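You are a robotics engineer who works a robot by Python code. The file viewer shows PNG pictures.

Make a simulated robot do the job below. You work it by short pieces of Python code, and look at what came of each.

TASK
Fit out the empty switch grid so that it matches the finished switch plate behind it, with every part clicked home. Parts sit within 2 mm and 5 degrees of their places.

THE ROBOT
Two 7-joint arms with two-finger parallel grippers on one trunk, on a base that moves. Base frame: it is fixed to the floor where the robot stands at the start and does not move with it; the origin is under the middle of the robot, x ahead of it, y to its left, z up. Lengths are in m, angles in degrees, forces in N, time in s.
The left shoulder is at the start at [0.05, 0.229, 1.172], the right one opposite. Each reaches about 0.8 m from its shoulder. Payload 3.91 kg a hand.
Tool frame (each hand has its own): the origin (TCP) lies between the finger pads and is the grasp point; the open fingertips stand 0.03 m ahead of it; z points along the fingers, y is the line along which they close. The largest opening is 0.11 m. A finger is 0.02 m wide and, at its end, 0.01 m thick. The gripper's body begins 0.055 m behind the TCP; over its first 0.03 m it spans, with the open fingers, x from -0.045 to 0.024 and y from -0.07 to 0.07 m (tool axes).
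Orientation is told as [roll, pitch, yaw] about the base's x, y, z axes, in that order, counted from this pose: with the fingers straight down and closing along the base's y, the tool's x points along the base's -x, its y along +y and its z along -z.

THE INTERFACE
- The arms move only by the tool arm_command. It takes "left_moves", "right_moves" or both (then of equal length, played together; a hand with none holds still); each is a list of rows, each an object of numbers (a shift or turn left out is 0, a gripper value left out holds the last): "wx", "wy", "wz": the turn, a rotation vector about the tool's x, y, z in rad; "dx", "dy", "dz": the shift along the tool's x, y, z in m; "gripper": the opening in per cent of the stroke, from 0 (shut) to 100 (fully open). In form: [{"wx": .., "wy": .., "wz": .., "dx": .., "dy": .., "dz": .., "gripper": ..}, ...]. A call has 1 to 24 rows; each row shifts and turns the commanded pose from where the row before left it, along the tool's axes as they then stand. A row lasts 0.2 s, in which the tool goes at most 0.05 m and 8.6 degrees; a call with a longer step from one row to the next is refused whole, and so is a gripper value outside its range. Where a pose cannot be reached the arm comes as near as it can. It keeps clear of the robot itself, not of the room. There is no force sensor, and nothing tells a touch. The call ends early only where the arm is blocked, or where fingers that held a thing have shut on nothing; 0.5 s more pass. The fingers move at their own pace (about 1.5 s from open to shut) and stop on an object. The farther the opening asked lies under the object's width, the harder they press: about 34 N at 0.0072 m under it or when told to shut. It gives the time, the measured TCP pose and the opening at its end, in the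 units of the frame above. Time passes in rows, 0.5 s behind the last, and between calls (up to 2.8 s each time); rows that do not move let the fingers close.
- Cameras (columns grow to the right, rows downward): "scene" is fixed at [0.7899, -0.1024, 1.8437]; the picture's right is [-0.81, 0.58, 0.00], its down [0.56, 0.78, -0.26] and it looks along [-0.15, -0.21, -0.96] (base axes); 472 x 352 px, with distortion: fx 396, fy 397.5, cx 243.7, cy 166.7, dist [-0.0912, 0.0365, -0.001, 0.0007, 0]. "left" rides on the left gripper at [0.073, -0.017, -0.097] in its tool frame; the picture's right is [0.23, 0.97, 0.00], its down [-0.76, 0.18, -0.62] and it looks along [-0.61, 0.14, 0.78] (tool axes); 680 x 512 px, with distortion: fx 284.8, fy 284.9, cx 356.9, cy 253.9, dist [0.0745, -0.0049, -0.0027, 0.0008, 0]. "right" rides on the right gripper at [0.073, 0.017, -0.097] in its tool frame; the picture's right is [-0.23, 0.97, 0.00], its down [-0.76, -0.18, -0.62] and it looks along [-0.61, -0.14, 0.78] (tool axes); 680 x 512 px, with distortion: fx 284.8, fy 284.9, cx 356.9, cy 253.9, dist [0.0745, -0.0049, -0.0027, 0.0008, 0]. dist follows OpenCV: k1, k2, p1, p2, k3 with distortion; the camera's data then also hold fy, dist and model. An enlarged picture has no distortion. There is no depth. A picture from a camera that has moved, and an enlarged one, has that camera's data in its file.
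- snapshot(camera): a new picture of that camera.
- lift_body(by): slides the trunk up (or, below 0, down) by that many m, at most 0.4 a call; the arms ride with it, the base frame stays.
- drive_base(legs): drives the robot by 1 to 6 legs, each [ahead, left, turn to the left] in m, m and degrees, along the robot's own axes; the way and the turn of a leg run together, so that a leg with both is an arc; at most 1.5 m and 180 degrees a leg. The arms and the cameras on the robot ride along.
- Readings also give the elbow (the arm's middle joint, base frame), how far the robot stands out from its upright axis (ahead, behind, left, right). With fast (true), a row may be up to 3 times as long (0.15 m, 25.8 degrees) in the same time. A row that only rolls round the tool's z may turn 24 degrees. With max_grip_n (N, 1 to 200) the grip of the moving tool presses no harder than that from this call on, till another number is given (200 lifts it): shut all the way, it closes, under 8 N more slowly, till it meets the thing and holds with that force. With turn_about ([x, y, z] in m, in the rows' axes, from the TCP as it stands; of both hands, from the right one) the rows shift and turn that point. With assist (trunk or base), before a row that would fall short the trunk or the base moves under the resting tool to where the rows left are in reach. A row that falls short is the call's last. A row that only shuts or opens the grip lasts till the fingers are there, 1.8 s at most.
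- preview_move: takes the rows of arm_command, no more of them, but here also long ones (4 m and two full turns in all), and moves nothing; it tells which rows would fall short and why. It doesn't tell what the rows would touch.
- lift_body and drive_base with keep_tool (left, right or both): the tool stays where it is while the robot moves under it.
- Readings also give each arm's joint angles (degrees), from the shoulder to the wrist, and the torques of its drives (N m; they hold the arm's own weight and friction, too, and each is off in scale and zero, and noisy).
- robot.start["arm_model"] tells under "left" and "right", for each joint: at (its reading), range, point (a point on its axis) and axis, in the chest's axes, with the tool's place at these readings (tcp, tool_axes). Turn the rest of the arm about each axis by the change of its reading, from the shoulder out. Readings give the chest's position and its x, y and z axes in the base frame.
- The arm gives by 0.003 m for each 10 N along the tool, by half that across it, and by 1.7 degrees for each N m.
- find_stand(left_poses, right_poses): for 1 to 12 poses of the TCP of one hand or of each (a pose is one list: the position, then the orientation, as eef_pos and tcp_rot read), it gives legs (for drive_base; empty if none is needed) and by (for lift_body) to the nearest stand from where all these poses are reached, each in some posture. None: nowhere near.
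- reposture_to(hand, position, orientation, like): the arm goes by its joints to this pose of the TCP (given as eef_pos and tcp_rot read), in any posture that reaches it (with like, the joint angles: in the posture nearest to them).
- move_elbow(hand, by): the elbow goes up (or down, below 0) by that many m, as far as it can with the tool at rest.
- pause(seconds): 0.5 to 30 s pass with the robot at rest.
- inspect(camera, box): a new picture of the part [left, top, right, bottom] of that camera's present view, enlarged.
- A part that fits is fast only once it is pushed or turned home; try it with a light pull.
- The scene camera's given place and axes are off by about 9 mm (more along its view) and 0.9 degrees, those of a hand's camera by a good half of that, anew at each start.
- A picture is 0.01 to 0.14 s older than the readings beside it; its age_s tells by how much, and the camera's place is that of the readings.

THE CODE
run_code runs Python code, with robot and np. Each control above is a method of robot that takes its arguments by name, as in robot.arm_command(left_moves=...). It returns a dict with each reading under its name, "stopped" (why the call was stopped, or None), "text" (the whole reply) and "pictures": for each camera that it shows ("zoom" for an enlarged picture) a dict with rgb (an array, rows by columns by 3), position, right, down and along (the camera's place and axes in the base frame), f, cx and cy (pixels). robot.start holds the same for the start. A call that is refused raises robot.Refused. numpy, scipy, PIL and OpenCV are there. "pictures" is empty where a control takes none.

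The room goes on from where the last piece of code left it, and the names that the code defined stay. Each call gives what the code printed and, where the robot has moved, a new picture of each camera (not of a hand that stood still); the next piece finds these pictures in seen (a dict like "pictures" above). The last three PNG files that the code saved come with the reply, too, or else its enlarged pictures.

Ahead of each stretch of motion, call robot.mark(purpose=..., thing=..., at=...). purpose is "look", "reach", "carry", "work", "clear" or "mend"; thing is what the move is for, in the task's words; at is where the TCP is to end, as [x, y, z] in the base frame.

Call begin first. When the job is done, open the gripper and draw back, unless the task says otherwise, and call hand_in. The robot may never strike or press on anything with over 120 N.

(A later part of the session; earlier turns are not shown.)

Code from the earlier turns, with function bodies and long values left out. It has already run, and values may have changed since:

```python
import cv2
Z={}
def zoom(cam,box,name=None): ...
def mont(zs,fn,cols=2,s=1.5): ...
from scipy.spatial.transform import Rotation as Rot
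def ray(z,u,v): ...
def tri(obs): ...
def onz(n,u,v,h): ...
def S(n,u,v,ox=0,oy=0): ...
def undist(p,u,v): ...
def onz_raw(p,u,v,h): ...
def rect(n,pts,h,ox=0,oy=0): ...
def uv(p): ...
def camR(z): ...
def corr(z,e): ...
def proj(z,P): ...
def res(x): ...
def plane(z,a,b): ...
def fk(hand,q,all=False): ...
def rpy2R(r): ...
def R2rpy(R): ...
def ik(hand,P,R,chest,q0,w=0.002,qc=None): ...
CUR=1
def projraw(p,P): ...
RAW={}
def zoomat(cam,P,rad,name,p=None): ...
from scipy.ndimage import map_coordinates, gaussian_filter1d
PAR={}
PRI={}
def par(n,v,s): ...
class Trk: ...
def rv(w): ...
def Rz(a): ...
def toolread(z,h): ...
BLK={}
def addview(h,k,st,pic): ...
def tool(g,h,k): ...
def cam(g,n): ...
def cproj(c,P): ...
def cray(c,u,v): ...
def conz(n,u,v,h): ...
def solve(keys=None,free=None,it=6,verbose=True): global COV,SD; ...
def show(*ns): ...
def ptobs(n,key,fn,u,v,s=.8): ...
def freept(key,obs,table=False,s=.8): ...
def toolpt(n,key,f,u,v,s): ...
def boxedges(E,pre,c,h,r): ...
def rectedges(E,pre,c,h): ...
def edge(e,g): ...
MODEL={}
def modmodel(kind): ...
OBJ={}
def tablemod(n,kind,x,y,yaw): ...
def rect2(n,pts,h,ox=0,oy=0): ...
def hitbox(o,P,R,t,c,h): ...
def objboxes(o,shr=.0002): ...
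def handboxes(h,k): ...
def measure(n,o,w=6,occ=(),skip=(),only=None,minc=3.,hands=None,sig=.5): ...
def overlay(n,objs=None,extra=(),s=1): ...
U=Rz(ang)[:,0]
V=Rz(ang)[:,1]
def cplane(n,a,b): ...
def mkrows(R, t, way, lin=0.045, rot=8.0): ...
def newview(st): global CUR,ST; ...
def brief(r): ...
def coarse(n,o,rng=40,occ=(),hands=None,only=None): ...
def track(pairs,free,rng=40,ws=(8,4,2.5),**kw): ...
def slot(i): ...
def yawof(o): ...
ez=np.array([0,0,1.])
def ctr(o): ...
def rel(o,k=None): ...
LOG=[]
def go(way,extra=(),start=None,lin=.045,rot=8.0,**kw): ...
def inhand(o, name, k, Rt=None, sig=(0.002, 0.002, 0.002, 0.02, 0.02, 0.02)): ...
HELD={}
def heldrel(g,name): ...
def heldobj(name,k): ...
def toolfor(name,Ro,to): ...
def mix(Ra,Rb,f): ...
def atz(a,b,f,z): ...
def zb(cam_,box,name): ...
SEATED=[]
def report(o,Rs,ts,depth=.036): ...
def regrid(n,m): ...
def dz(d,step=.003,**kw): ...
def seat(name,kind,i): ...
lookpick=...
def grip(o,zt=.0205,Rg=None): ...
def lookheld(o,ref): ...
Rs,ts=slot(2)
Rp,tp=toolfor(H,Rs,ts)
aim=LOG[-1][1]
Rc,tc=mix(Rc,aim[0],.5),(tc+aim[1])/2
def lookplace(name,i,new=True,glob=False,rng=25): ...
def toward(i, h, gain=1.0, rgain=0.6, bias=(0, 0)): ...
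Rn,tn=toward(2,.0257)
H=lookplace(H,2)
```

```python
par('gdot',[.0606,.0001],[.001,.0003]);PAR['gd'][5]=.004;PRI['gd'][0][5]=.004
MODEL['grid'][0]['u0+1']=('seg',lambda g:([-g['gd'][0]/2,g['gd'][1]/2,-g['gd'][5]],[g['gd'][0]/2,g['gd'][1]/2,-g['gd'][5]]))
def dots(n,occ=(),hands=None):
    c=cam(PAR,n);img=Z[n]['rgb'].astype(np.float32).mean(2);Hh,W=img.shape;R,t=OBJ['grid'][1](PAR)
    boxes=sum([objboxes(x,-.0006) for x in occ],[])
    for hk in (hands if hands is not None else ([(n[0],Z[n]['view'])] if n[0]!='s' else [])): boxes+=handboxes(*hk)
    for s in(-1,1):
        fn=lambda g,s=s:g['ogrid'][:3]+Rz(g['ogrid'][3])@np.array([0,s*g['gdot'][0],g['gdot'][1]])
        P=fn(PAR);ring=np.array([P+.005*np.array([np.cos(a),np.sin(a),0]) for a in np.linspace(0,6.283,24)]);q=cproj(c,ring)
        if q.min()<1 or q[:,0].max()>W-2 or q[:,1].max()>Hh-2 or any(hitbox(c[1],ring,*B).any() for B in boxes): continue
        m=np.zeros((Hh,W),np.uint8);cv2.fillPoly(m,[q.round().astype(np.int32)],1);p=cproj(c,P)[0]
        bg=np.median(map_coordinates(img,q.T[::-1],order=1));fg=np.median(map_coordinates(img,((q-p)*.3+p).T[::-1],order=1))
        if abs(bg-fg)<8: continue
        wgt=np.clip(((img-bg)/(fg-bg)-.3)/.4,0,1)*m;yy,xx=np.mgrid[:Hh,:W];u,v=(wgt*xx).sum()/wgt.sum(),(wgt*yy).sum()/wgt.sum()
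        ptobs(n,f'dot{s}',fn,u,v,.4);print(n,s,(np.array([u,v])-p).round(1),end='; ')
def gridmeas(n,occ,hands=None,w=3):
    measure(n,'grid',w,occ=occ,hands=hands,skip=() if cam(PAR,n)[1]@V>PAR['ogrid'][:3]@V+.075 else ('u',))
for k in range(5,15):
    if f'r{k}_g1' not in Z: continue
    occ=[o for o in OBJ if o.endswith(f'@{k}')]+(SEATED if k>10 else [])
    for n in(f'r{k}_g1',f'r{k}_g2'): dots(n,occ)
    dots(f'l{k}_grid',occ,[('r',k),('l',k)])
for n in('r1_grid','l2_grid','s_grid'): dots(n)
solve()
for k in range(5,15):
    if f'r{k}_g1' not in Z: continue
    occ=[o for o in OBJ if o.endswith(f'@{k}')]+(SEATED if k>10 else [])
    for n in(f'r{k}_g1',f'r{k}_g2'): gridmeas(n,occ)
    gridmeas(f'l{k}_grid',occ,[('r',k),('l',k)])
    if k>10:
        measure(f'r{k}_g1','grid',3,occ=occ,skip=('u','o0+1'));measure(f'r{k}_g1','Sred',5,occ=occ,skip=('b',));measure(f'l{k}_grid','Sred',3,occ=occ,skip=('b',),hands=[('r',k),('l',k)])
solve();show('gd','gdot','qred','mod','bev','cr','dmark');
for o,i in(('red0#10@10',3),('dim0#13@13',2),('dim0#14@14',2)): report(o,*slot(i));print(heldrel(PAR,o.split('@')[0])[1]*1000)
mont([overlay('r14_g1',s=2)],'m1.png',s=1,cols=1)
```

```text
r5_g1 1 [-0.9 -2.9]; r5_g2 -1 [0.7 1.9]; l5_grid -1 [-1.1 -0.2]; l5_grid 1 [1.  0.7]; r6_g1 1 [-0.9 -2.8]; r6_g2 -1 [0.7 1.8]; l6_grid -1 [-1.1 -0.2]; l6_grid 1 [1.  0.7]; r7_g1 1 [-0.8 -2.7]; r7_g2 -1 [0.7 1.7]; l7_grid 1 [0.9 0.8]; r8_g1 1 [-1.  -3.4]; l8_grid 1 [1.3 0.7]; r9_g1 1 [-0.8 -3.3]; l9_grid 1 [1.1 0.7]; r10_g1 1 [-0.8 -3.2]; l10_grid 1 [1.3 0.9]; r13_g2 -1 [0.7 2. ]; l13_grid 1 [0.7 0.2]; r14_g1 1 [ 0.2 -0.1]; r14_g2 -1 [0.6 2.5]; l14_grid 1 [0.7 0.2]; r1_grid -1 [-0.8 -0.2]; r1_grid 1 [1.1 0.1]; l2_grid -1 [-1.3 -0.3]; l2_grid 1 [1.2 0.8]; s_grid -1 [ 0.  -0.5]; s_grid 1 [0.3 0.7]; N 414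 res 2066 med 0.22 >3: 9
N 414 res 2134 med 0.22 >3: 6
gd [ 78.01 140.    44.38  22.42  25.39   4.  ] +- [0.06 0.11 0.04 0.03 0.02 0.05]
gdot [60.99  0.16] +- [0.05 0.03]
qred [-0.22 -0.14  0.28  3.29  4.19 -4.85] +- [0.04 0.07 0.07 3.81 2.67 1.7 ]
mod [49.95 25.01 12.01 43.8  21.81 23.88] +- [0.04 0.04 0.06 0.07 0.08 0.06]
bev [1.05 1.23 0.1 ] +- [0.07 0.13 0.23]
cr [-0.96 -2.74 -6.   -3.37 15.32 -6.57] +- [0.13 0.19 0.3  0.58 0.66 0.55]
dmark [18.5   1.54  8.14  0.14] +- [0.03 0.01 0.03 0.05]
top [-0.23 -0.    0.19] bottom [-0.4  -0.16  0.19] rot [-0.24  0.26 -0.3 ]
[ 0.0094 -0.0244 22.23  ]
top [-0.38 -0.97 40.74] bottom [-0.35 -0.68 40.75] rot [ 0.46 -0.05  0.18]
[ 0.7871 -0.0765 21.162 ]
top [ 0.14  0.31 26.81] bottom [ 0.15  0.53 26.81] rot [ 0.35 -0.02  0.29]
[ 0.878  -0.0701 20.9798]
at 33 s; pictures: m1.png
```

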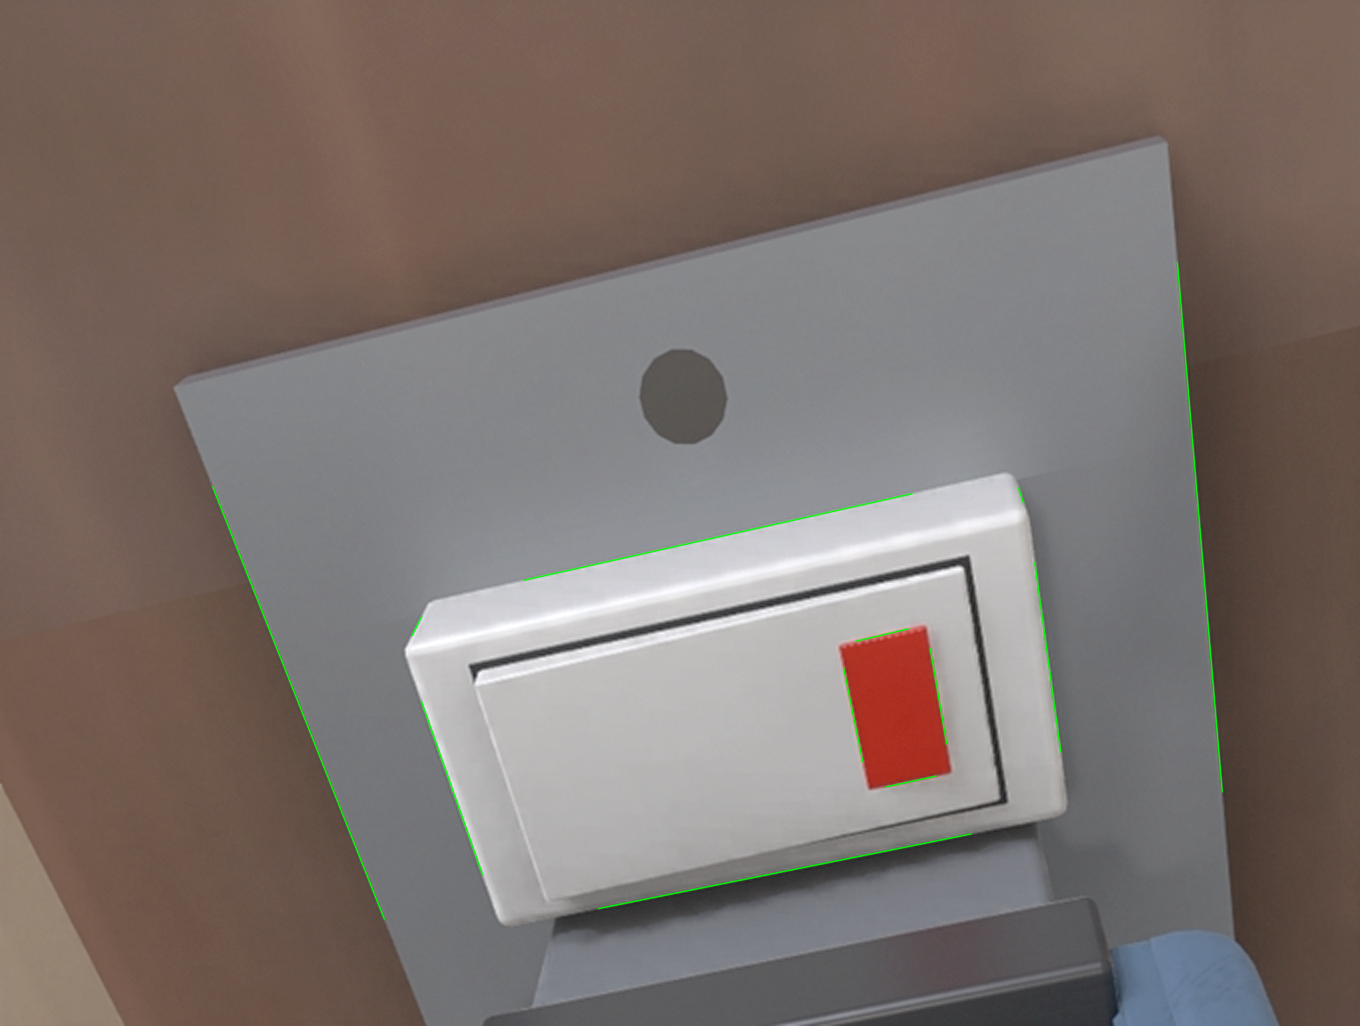

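```python
import io,contextlib
def lookplace(name,i,new=True,glob=False,rng=25):
    k=CUR
    if new:
        nn=f'{name.split("#")[0]}#{k}';R,t=heldrel(PAR,name);par('h'+nn,np.zeros(6),[.0005,.0002,.0005,.003,.008,.003]);HELD[nn]=(HELD[name][0],R,t);name=nn
    o=heldobj(name,k);G=PAR['ogrid'][:3];occ=[o]+SEATED;hs=[('r',k),('l',k)]
    a=zb('right',[292,165,412,260],'held');c=zb('right',[305,228,435,322],'g2');d=zb('left',[212,190,328,277],'grid')
    q=projraw(RAW['right'],[G+V*.07+U*.039,G+V*.07-U*.039]);b=zb('right',[q[:,0].min()-8,max(0,q[:,1].min()-8),q[:,0].max()+8,205],'g1')
    with contextlib.redirect_stdout(io.StringIO()):
        track([(a,o)],['h'+name],hands=[],rng=15,occ=SEATED+['gridbox'])
        track([(b,'grid'),(c,'grid')] if i else [(b,'grid')],[f'vr{k}'],occ=occ,rng=rng,skip=('u','o0+1'))
        track([(d,'grid')],[f'vl{k}'],occ=occ,hands=hs,rng=rng)
        for w in(5,2.5):
            measure(b,'grid',w,occ=occ,skip=('u','o0+1'));measure(c,'grid',w,occ=occ);gridmeas(d,occ,hs)
            dots(b,occ);dots(c,occ);dots(d,occ,hs)
            measure(d,o,min(w,3),hands=hs,occ=SEATED+['gridbox'])
            measure(a,o,2.5,hands=[],occ=SEATED+['gridbox'],skip=('h1',))
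            for s in SEATED:
                measure(b,s,w,occ=occ,skip=('b',));measure(d,s,min(w,3),occ=occ,skip=('b',),hands=hs)
            solve([q for q in BLK if q[1] in(a,b,c,d) or q[2] in SEATED],['h'+name,f'vr{k}',f'vl{k}']+['q'+s[1:] for s in SEATED])
    if glob: solve()
    report(o,*slot(i));R,t=heldrel(PAR,name);print('in hand',(t*1000).round(2),'tool',tool(PAR,'r',k)[1],R2rpy(tool(PAR,'r',k)[0]).round(2));show(*['q'+s[1:] for s in SEATED])
    mont([overlay(n) for n in(a,b,c,d)],'m1.png',s=1);return name
Rn,tn=toward(2,.0255,rgain=0,bias=(0,-.00005))
r=go([(Rn,tn,None),(Rn,tn-ez*.0045,None,.0023)])
H=lookplace(H,2)
```

```text
view 15 3 rows; aim [ 0.6619 -0.1862  0.9401] [  -0.1082    0.1654 -104.5528]
None 34.2 [0.6633, -0.185, 0.9399] [-0.1, 0.2, -104.5] 0.0488 [85.3, 25.6, -93.1, 114.4, -95.9, 86.9, 13.5] [7.73, 0.55, 4.1, 0.74, -0.07, 0.03, 0.04] [0.3008, -0.1393, 1.1702]
top [ 0.04 -0.35 20.94] bottom [ 0.04 -0.13 20.94] rot [ 0.34 -0.01  0.32]
in hand [ 0.89 -0.08 20.95] tool [ 0.6619 -0.1863  0.94  ] [  -0.12    0.2  -104.54]
qred [-0.22 -0.14  0.29  3.62  4.28 -4.7 ] +- [0.02 0.03 0.04 3.08 2.06 1.36]
at 34 s; pictures: scene, right, m1.png
```

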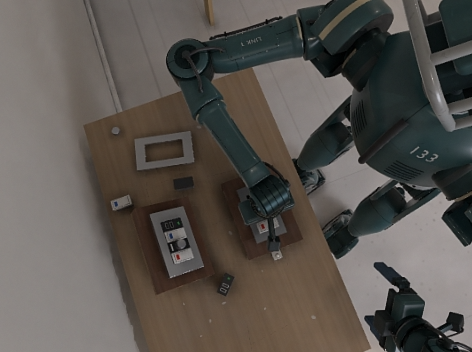

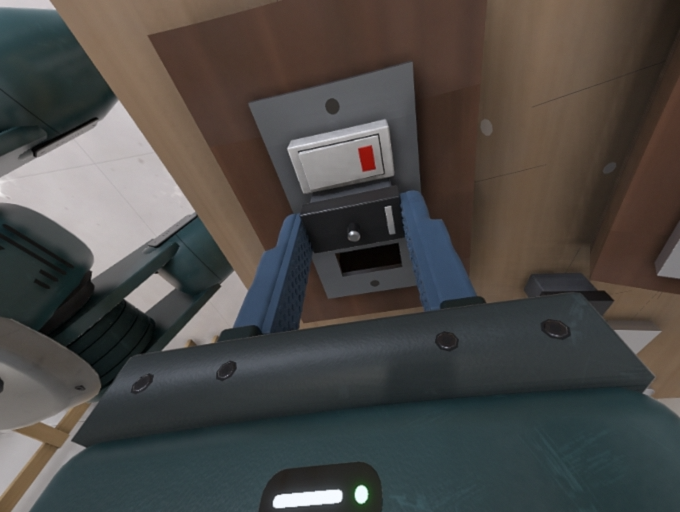

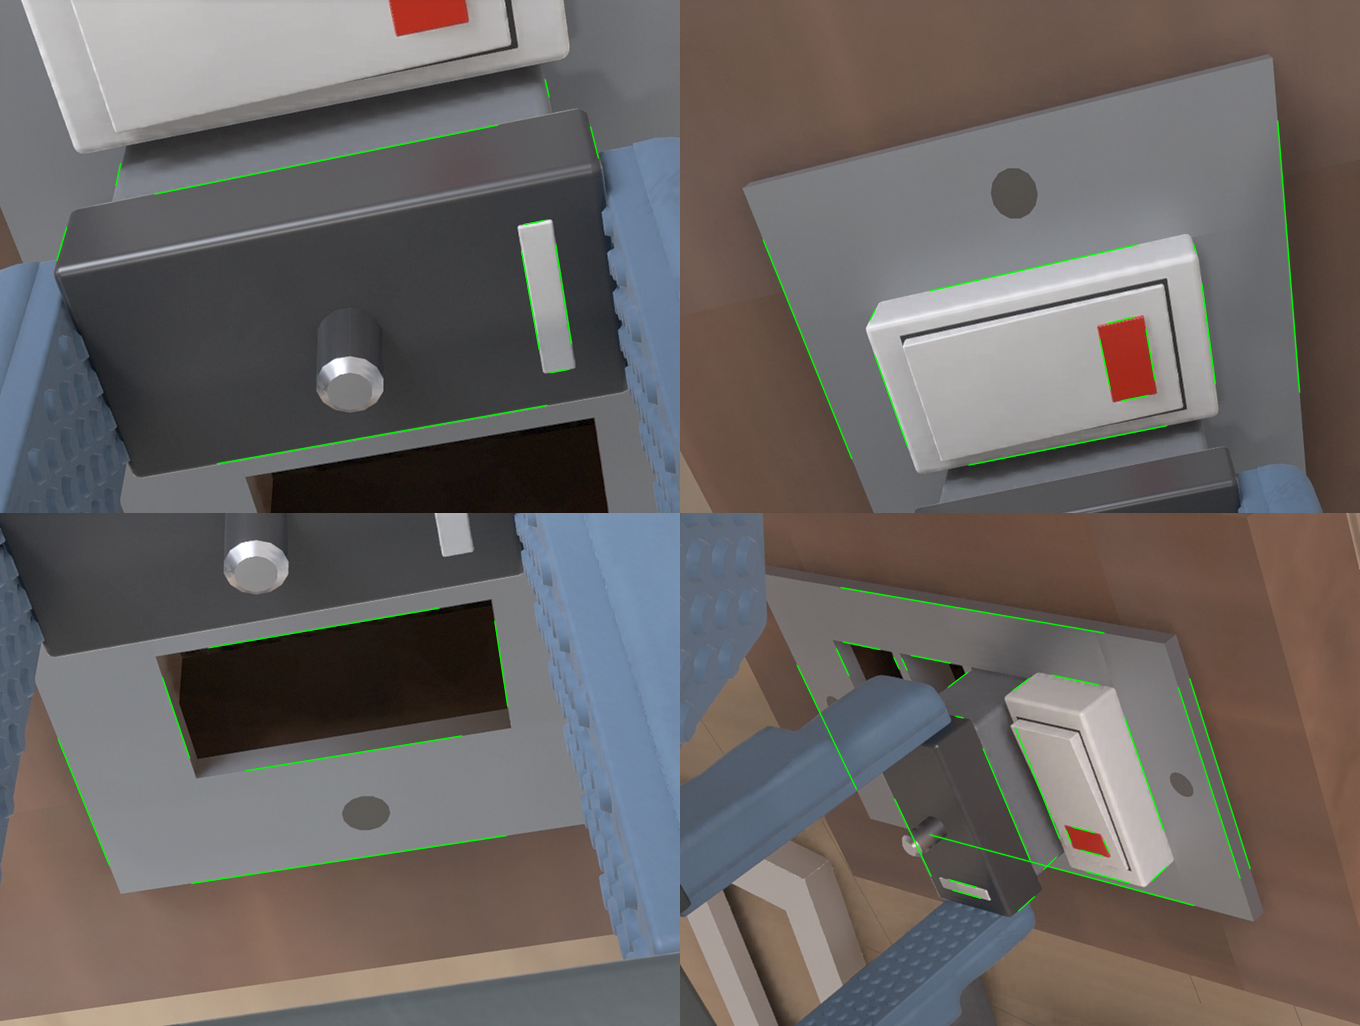

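```python
Rc,tc=tool(PAR,'r',CUR);Rs,ts=slot(2);Rp,tp=toolfor(H,Rs,ts)
robot.mark(purpose='work',thing='dimmer (click home)',at=tp.tolist())
Rn=Rz(np.radians(-.35))@Rc
r=go([(Rn,tc-ez*.006,None,.006),(Rn,tc-ez*.024,None,.0045)])
H=lookplace(H,2)
```

```text
view 16 5 rows; aim [ 0.6619 -0.1863  0.916 ] [  -0.1215    0.1959 -104.894 ]
None 35.5 [0.6625, -0.1858, 0.9195] [0.0, 0.3, -105.0] 0.0488 [83.2, 25.4, -94.8, 113.6, -98.8, 85.2, 13.7] [6.31, -0.24, 2.92, -0.16, -0.32, -0.33, 0.02] [0.2994, -0.1411, 1.1716]
top [ 0.19 -0.06  0.13] bottom [ 0.22 -0.02  0.13] rot [ 0.06 -0.05 -0.12]
in hand [ 0.93 -0.09 20.83] tool [ 0.6621 -0.1861  0.9191] [  -0.03    0.24 -105.04]
qred [-0.22 -0.14  0.29  3.3   3.86 -4.41] +- [0.02 0.02 0.03 2.71 1.77 1.19]
at 36 s; pictures: scene, right, m1.png
```

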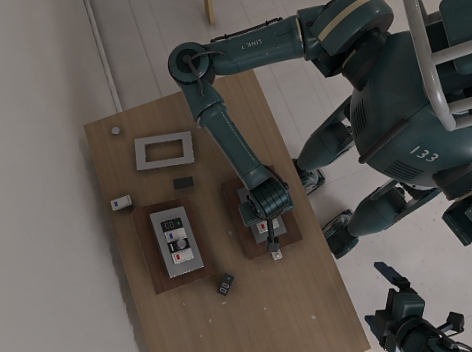

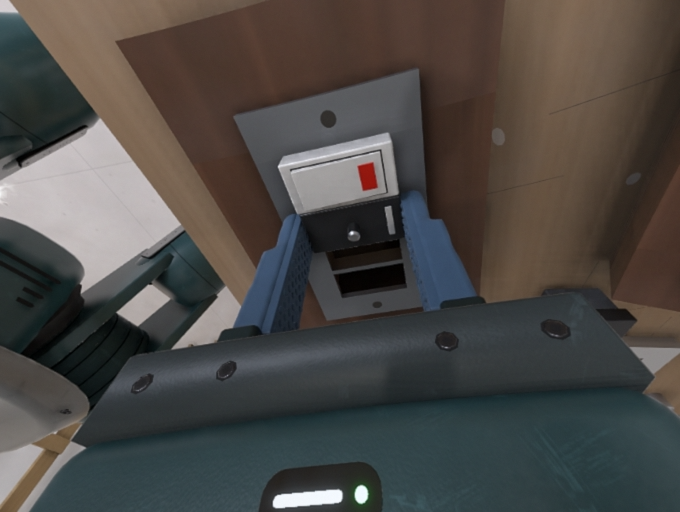

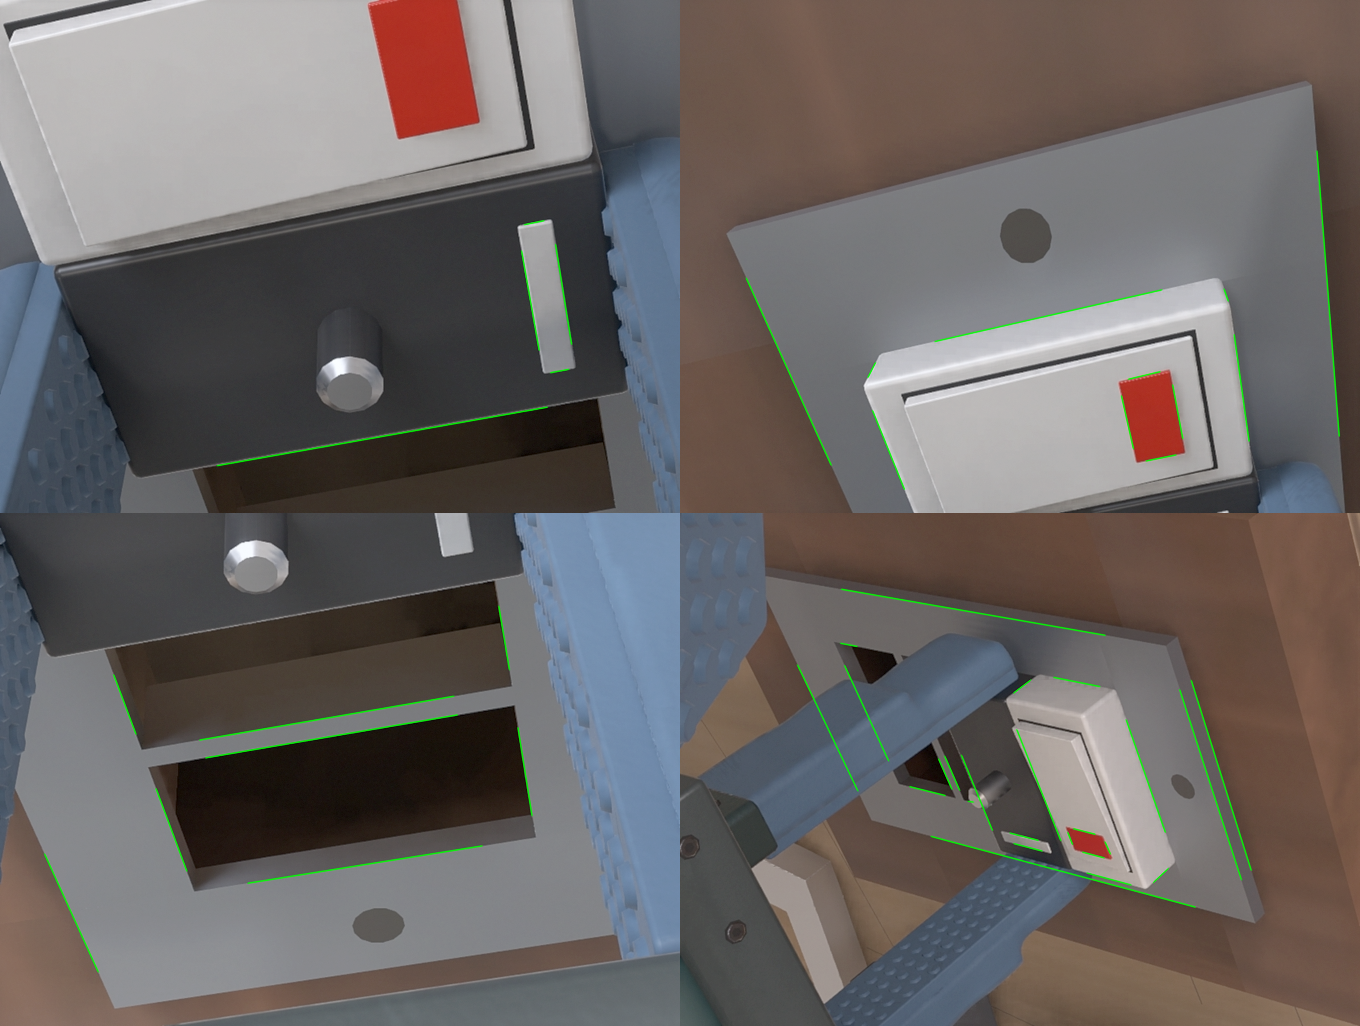

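```python
r=dz([-.009,0,0,.012+.0037],step=.004)
H=lookplace(H,2)
```

```text
view 17 9 rows; aim [ 0.6621 -0.1861  0.9258] [  -0.0264    0.245  -105.0439]
None 37.5 [0.6626, -0.1859, 0.9192] [-0.1, 0.3, -105.0] 0.0488 [83.2, 25.5, -94.7, 113.8, -98.7, 85.3, 13.8] [9.91, 0.46, 5.9, 1.08, 0.12, 0.44, 0.11] [0.3013, -0.1398, 1.1699]
top [ 0.23 -0.07 -0.13] bottom [ 0.19 -0.08 -0.13] rot [-0.01  0.07 -0.1 ]
in hand [ 0.94 -0.08 20.81] tool [ 0.6622 -0.1862  0.9188] [  -0.12    0.25 -105.02]
qred [-0.22 -0.13  0.29  3.13  3.62 -4.22] +- [0.01 0.02 0.03 2.44 1.57 1.08]
at 38 s; pictures: scene, m1.png
```

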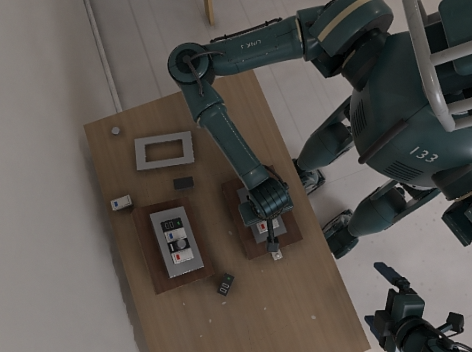

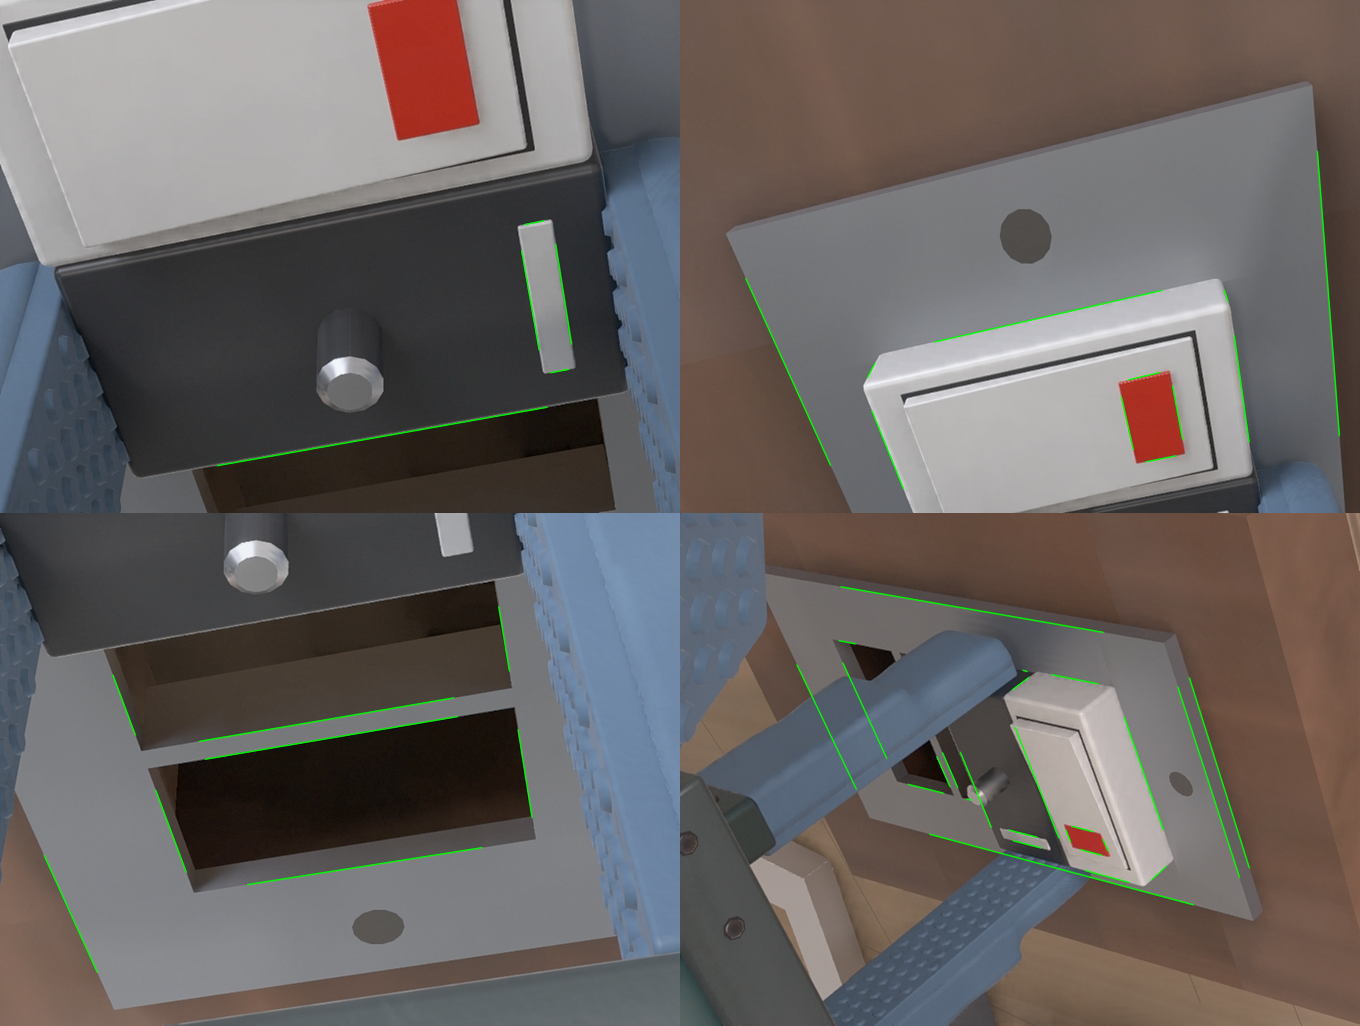

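```python
seat('dim','dim',2)
def W(u,v,z): return U*u+V*v+ez*z
Rc,tc=tool(PAR,'r',CUR);tc=tc+ez*.0037
pr=OBJ['blue'][1](PAR)[1];Rg=rpy2R([0,0,yawof('blue')-90])
t1=tc+ez*.028;rows1=[{'gripper':57}]+mkrows(Rc,tc,[(Rc,t1,None)])
way=[(Rc,W(.72,-.04,.975),None),(mix(Rc,Rg,.5),W(.87,-.145,.985),None),(Rg,W(.995,-.167,.975),None),(Rg,pr+ez*.065,None,.02)]
pv=robot.preview_move(right_moves=rows1+mkrows(Rc,t1,way+[(Rg,pr+ez*.02,None)]))['text'];print(pv)
if pv.startswith('every'):
    robot.mark(purpose='clear',thing='dimmer',at=t1.tolist())
    brief(robot.arm_command(right_moves=rows1))
    robot.mark(purpose='reach',thing='blue rocker switch',at=(pr+ez*.02).tolist())
    r=go(way,start=(Rc,t1))
    lookpick(['blue'])
```

```text
every row is in reach
None 38.6 [0.6623, -0.1857, 0.9488] [-0.1, 0.3, -105.0] 0.0631 [86.0, 25.9, -91.9, 114.8, -94.7, 88.0, 14.0] [8.38, -0.38, 4.82, 0.29, 0.04, 0.06, 0.05] [0.301, -0.1399, 1.1704]
view 18 12 rows; aim [ 0.9328 -0.4195  0.9411] [   0.        0.     -105.1883]
None 41.5 [0.9312, -0.4208, 0.9413] [-0.1, 0.2, -105.3] 0.0631 [85.8, 25.3, -89.4, 41.1, -91.5, 86.3, -58.8] [11.85, 0.73, 3.03, 0.21, -0.12, -0.14, 0.08] [0.3, -0.1394, 1.1721]
r18_blue blue (-2, -3); N 6 res 26 med 0.32 >3: 0
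rel [ 2.68  0.82 65.07] tool [ 0.9313 -0.4221  0.9411] [  -0.07    0.19 -105.4 ]
at 41 s; pictures: scene, right, m1.png
```

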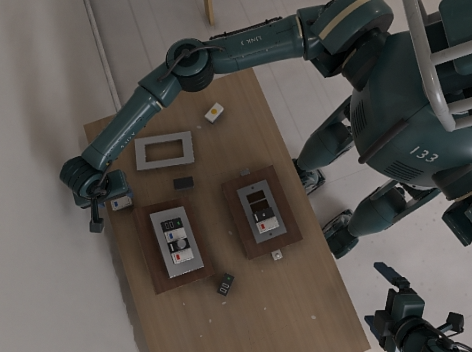

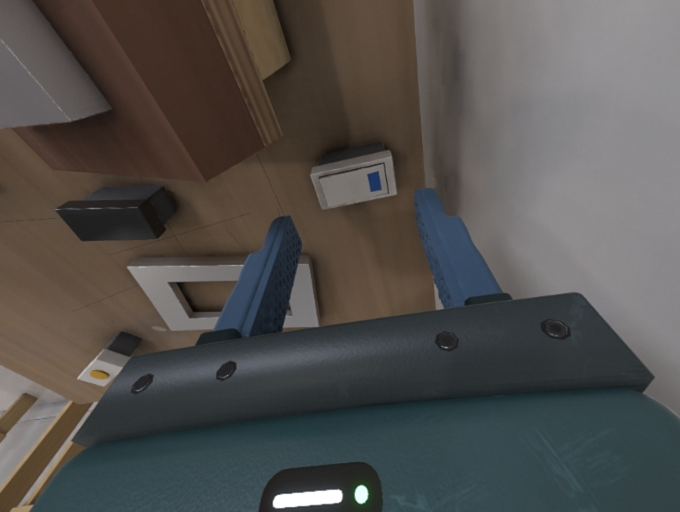

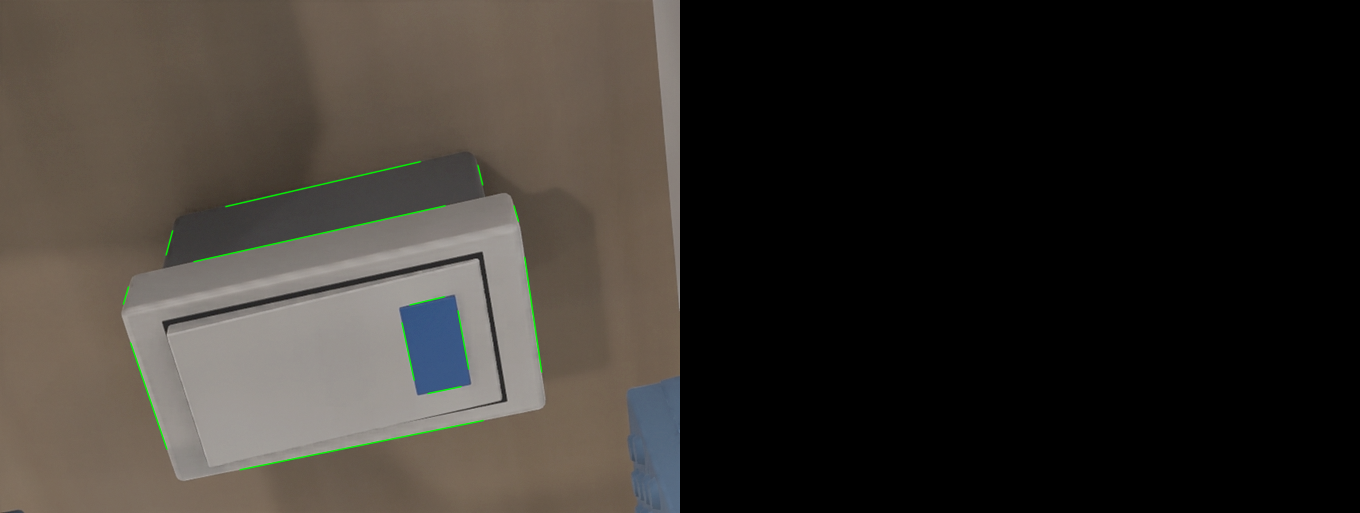

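```python
def grip(o,zt=.0205,Rg=None,f=.25):
    pr=OBJ[o][1](PAR)[1];Rg=rpy2R([0,0,yawof(o)-90]) if Rg is None else Rg
    Rc,tc=tool(PAR,'r',CUR);aim=LOG[-1][1]
    return go([(Rg,pr+ez*(zt+.012),None,.02),(Rg,pr+ez*zt,None,.008)],extra=[{'gripper':0}],start=(mix(Rc,aim[0],f),tc+(aim[1]-tc)*f))
r=grip('blue')
H=lookheld('blue',['blank'])
```

```text
view 19 5 rows; aim [ 0.9328 -0.4195  0.8966] [   0.        0.     -105.1883]
None 43.5 [0.9334, -0.4177, 0.8964] [0.0, -0.3, -105.0] 0.0489 [81.8, 22.5, -90.0, 36.5, -92.3, 82.2, -60.9] [11.68, 0.55, 2.87, 0.04, -0.05, -0.05, -0.01] [0.3001, -0.1393, 1.172]
r19_blank blank (-5, -10); N 6 res 12 med 0.19 >3: 0
r19_held blue0@19 (2, -4); N 6 res 26 med 0.2 >3: 0
in hand [-0.45 -0.01 20.9 ] [-0.2725  0.005   0.0018] tool [ 0.9334 -0.4184  0.8974] [  -0.07   -0.3  -104.97]
at 44 s; pictures: scene, right, m1.png
```

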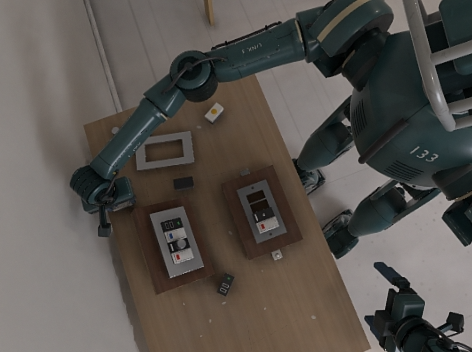

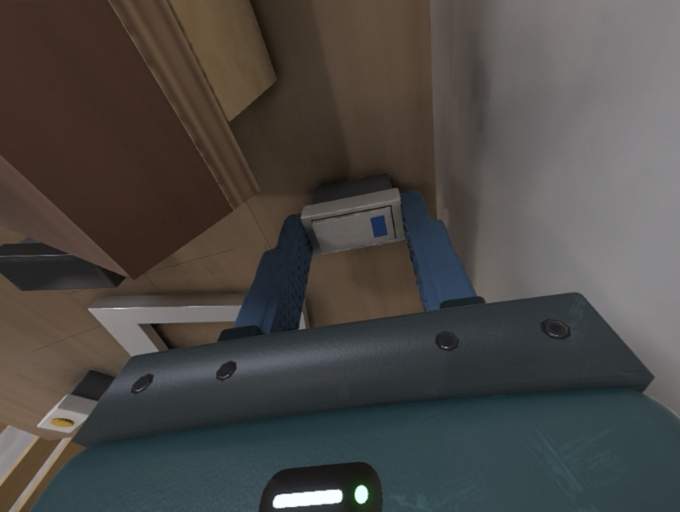

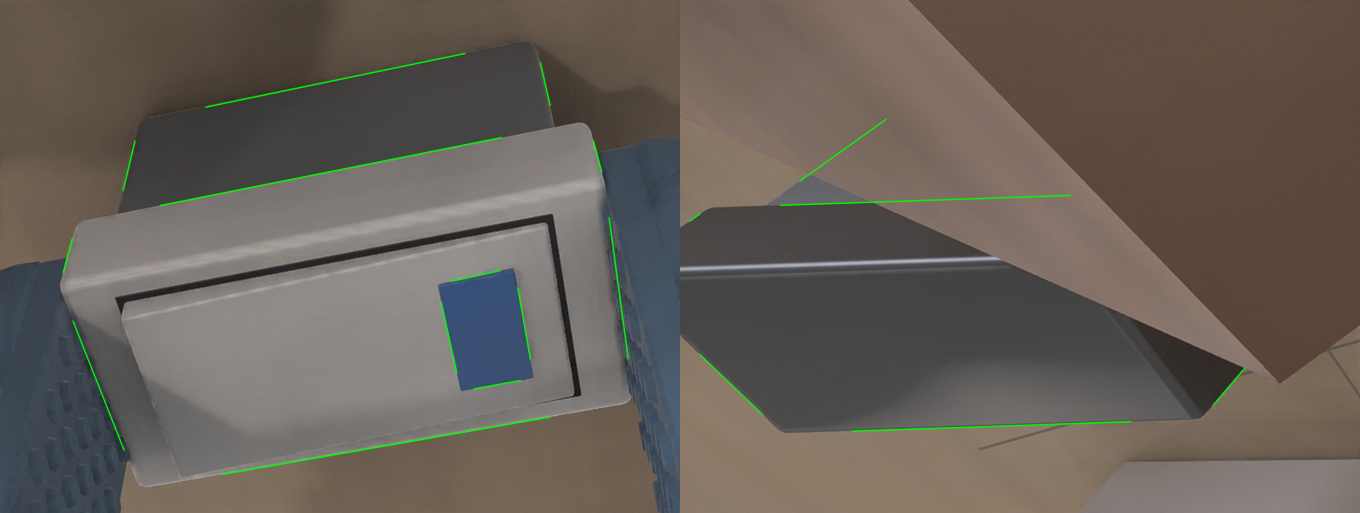

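```python
Rs,ts=slot(1);Rp,tp=toolfor(H,Rs,ts);Rc,tc=tool(PAR,'r',CUR);aim=LOG[-1][1];Rc,tc=mix(Rc,aim[0],.5),(tc+aim[1])/2
robot.mark(purpose='carry',thing='blue rocker switch',at=tp.tolist())
r=go([(Rc,tc+ez*.025-V*.001,None),(Rc,W(.995,-.172,.975),None),(mix(Rc,Rp,.5),W(.87,-.16,.98),None),(Rp,tp+W(.015,-.01,.055),None),(Rp,tp+ez*.040,None,.012)],start=(Rc,tc))
H=lookplace(H,1)
```

```text
view 20 13 rows; aim [ 0.6559 -0.2091  0.959 ] [  -0.2725   -0.005  -104.8048]
None 46.7 [0.6555, -0.2074, 0.9572] [0.0, -0.3, -105.0] 0.0489 [86.4, 29.6, -91.1, 118.2, -94.0, 89.3, 13.5] [7.77, 0.52, 4.77, 0.29, 0.0, -0.06, -0.05] [0.3001, -0.1394, 1.1716]
top [-0.44  1.17 37.51] bottom [-0.35  1.1  37.51] rot [-0.11 -0.14 -0.22]
in hand [-0.5  -0.03 21.  ] tool [ 0.6557 -0.2077  0.9567] [  -0.02   -0.37 -104.99]
qred [-0.22 -0.13  0.29  3.31  3.41 -4.16] +- [0.01 0.02 0.03 2.25 1.44 1.  ]
qdim [ 0.25 -0.05 -0.08  2.13  1.14  0.63] +- [0.06 0.12 0.11 7.53 4.83 4.26]
at 47 s; pictures: scene, right, m1.png
```

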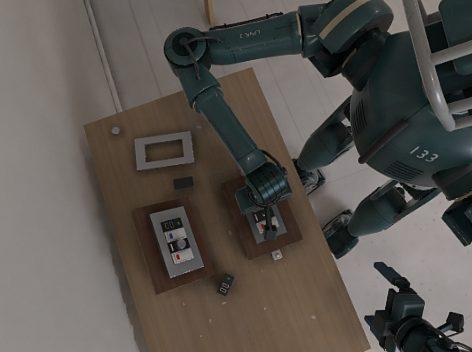

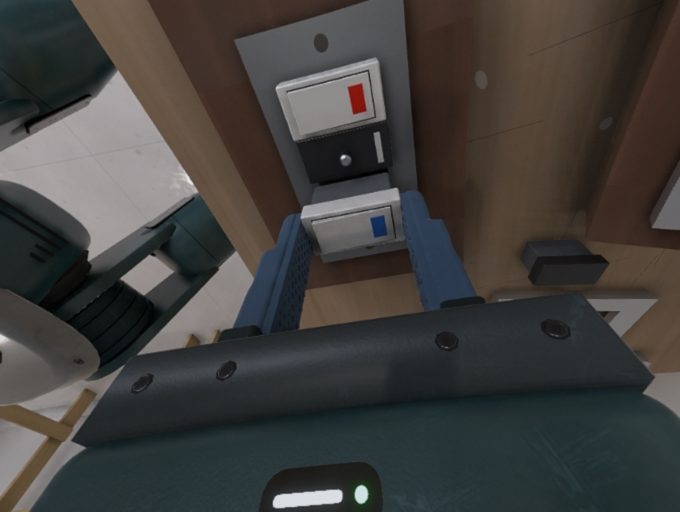

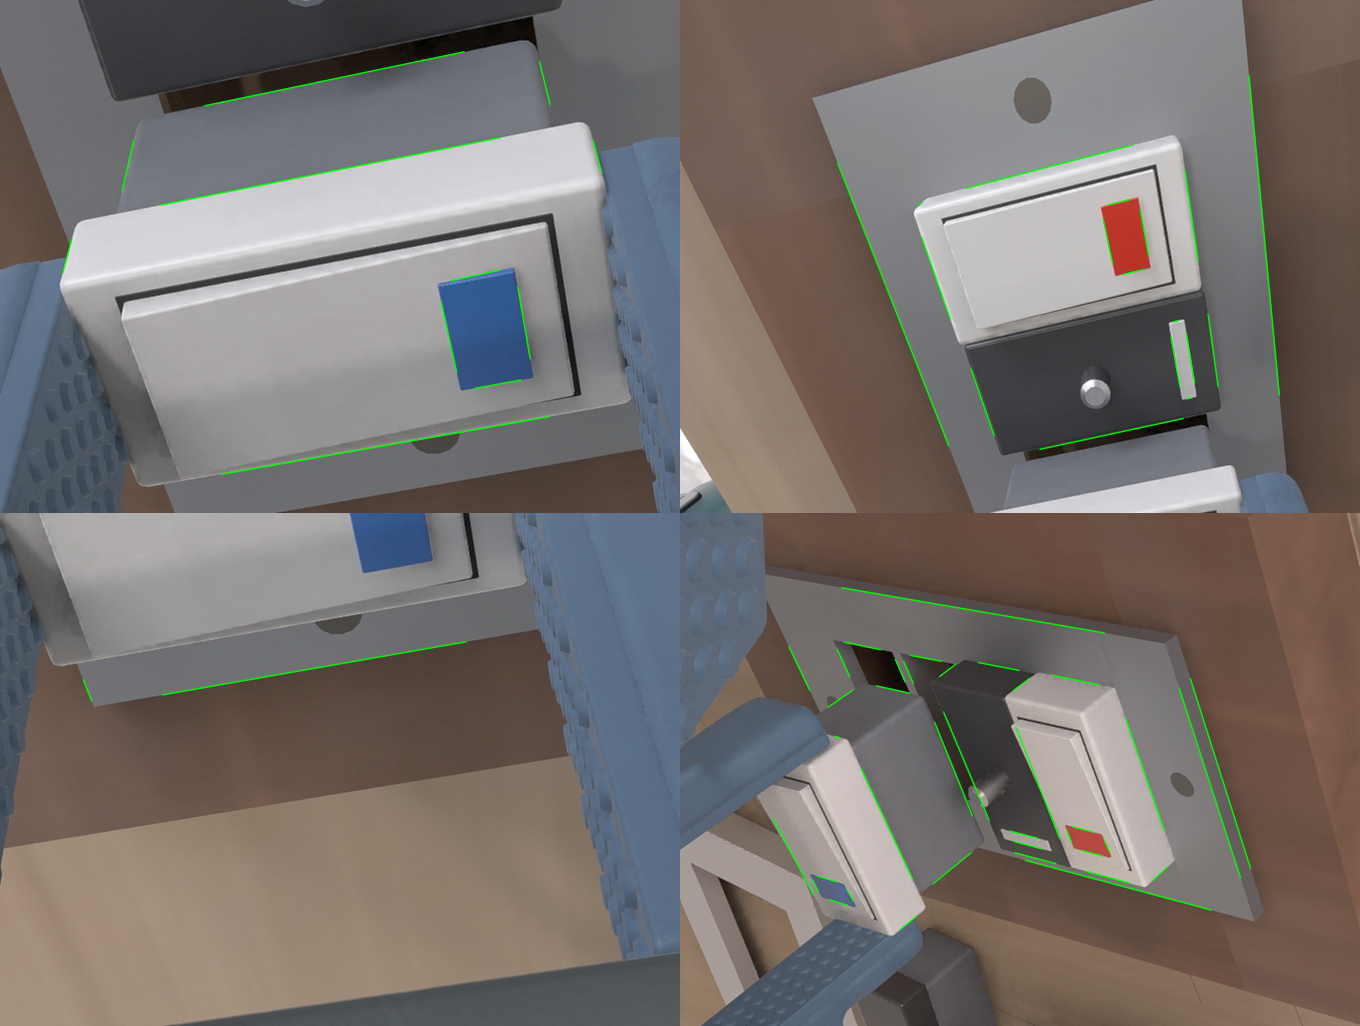

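```python
Rn,tn=toward(1,.0260,rgain=0,bias=(0,-.0002))
r=go([(Rn,tn+ez*.007,None),(Rn,tn,None,.0036)])
H=lookplace(H,1)
```

```text
view 21 3 rows; aim [ 0.6557 -0.209   0.9451] [  -0.0166   -0.3723 -104.987 ]
None 47.5 [0.6562, -0.2091, 0.9448] [0.0, -0.3, -105.0] 0.0489 [85.3, 29.9, -92.0, 118.0, -95.6, 88.4, 13.2] [7.99, 0.54, 4.49, 0.41, -0.1, -0.1, 0.01] [0.3001, -0.1393, 1.1716]
top [ 0.6  -0.15 26.72] bottom [ 0.58 -0.38 26.72] rot [-0.36  0.03 -0.35]
in hand [-0.52 -0.04 21.05] tool [ 0.6564 -0.2092  0.9459] [  -0.02   -0.34 -105.03]
qred [-0.23 -0.13  0.29  3.44  3.34 -4.13] +- [0.01 0.02 0.02 2.1  1.34 0.94]
qdim [ 0.26 -0.03 -0.08  2.58  0.91 -0.23] +- [0.04 0.08 0.08 6.22 3.53 3.15]
at 48 s; pictures: scene, right, m1.png
```

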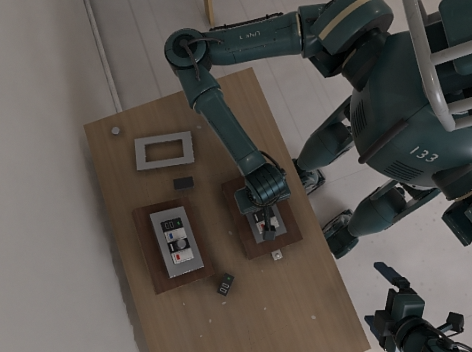

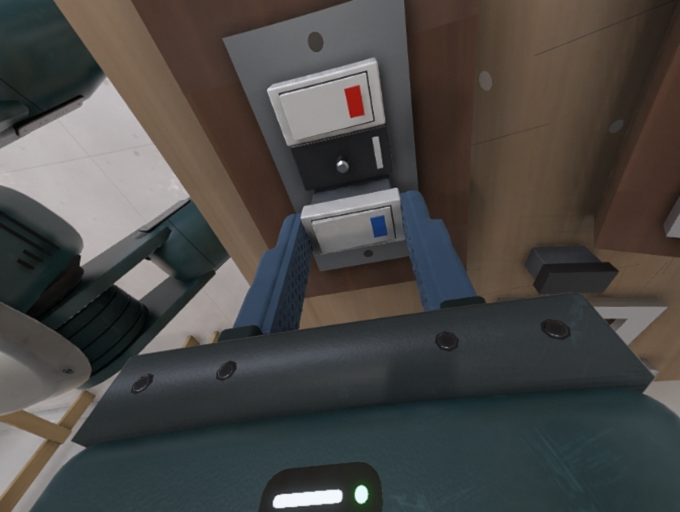

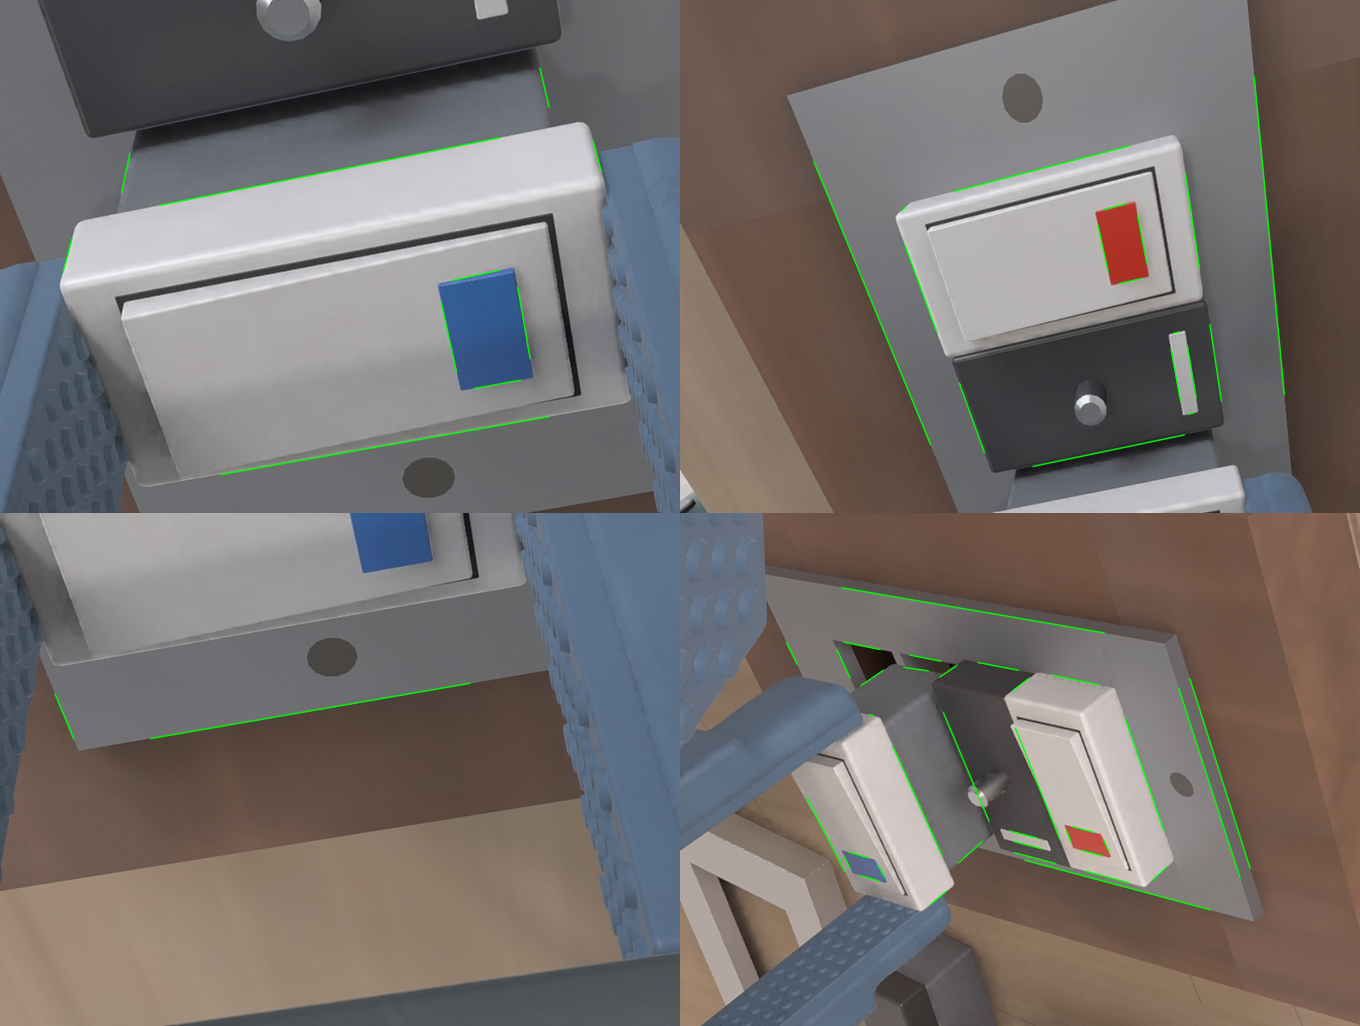

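```python
Rn,tn=toward(1,.0255,gain=.85,rgain=0,bias=(0,-.00005));Rn=Rz(np.radians(.25))@Rn
r=go([(Rn,tn,None),(Rn,tn-ez*.0045,None,.0023)])
H=lookplace(H,1)
```

```text
view 22 3 rows; aim [ 0.656  -0.2088  0.9402] [  -0.0191   -0.3381 -104.7798]
None 48.4 [0.6541, -0.2074, 0.9408] [0.0, -0.4, -104.4] 0.0489 [84.8, 29.7, -92.5, 118.0, -96.3, 88.0, 12.9] [7.49, -0.01, 4.29, 0.24, -0.03, -0.16, -0.01] [0.3001, -0.1393, 1.1716]
top [-0.53  0.39 21.57] bottom [-0.53  0.11 21.58] rot [-0.44 -0.    0.13]
in hand [-0.51 -0.03 21.06] tool [ 0.6554 -0.2084  0.9408] [  -0.     -0.35 -104.51]
qred [-0.23 -0.14  0.29  3.55  3.37 -4.08] +- [0.01 0.02 0.02 1.97 1.26 0.88]
qdim [ 0.26 -0.02 -0.08  2.3   0.86 -0.59] +- [0.03 0.06 0.06 5.39 2.91 2.59]
at 48 s; pictures: scene, right, m1.png
```

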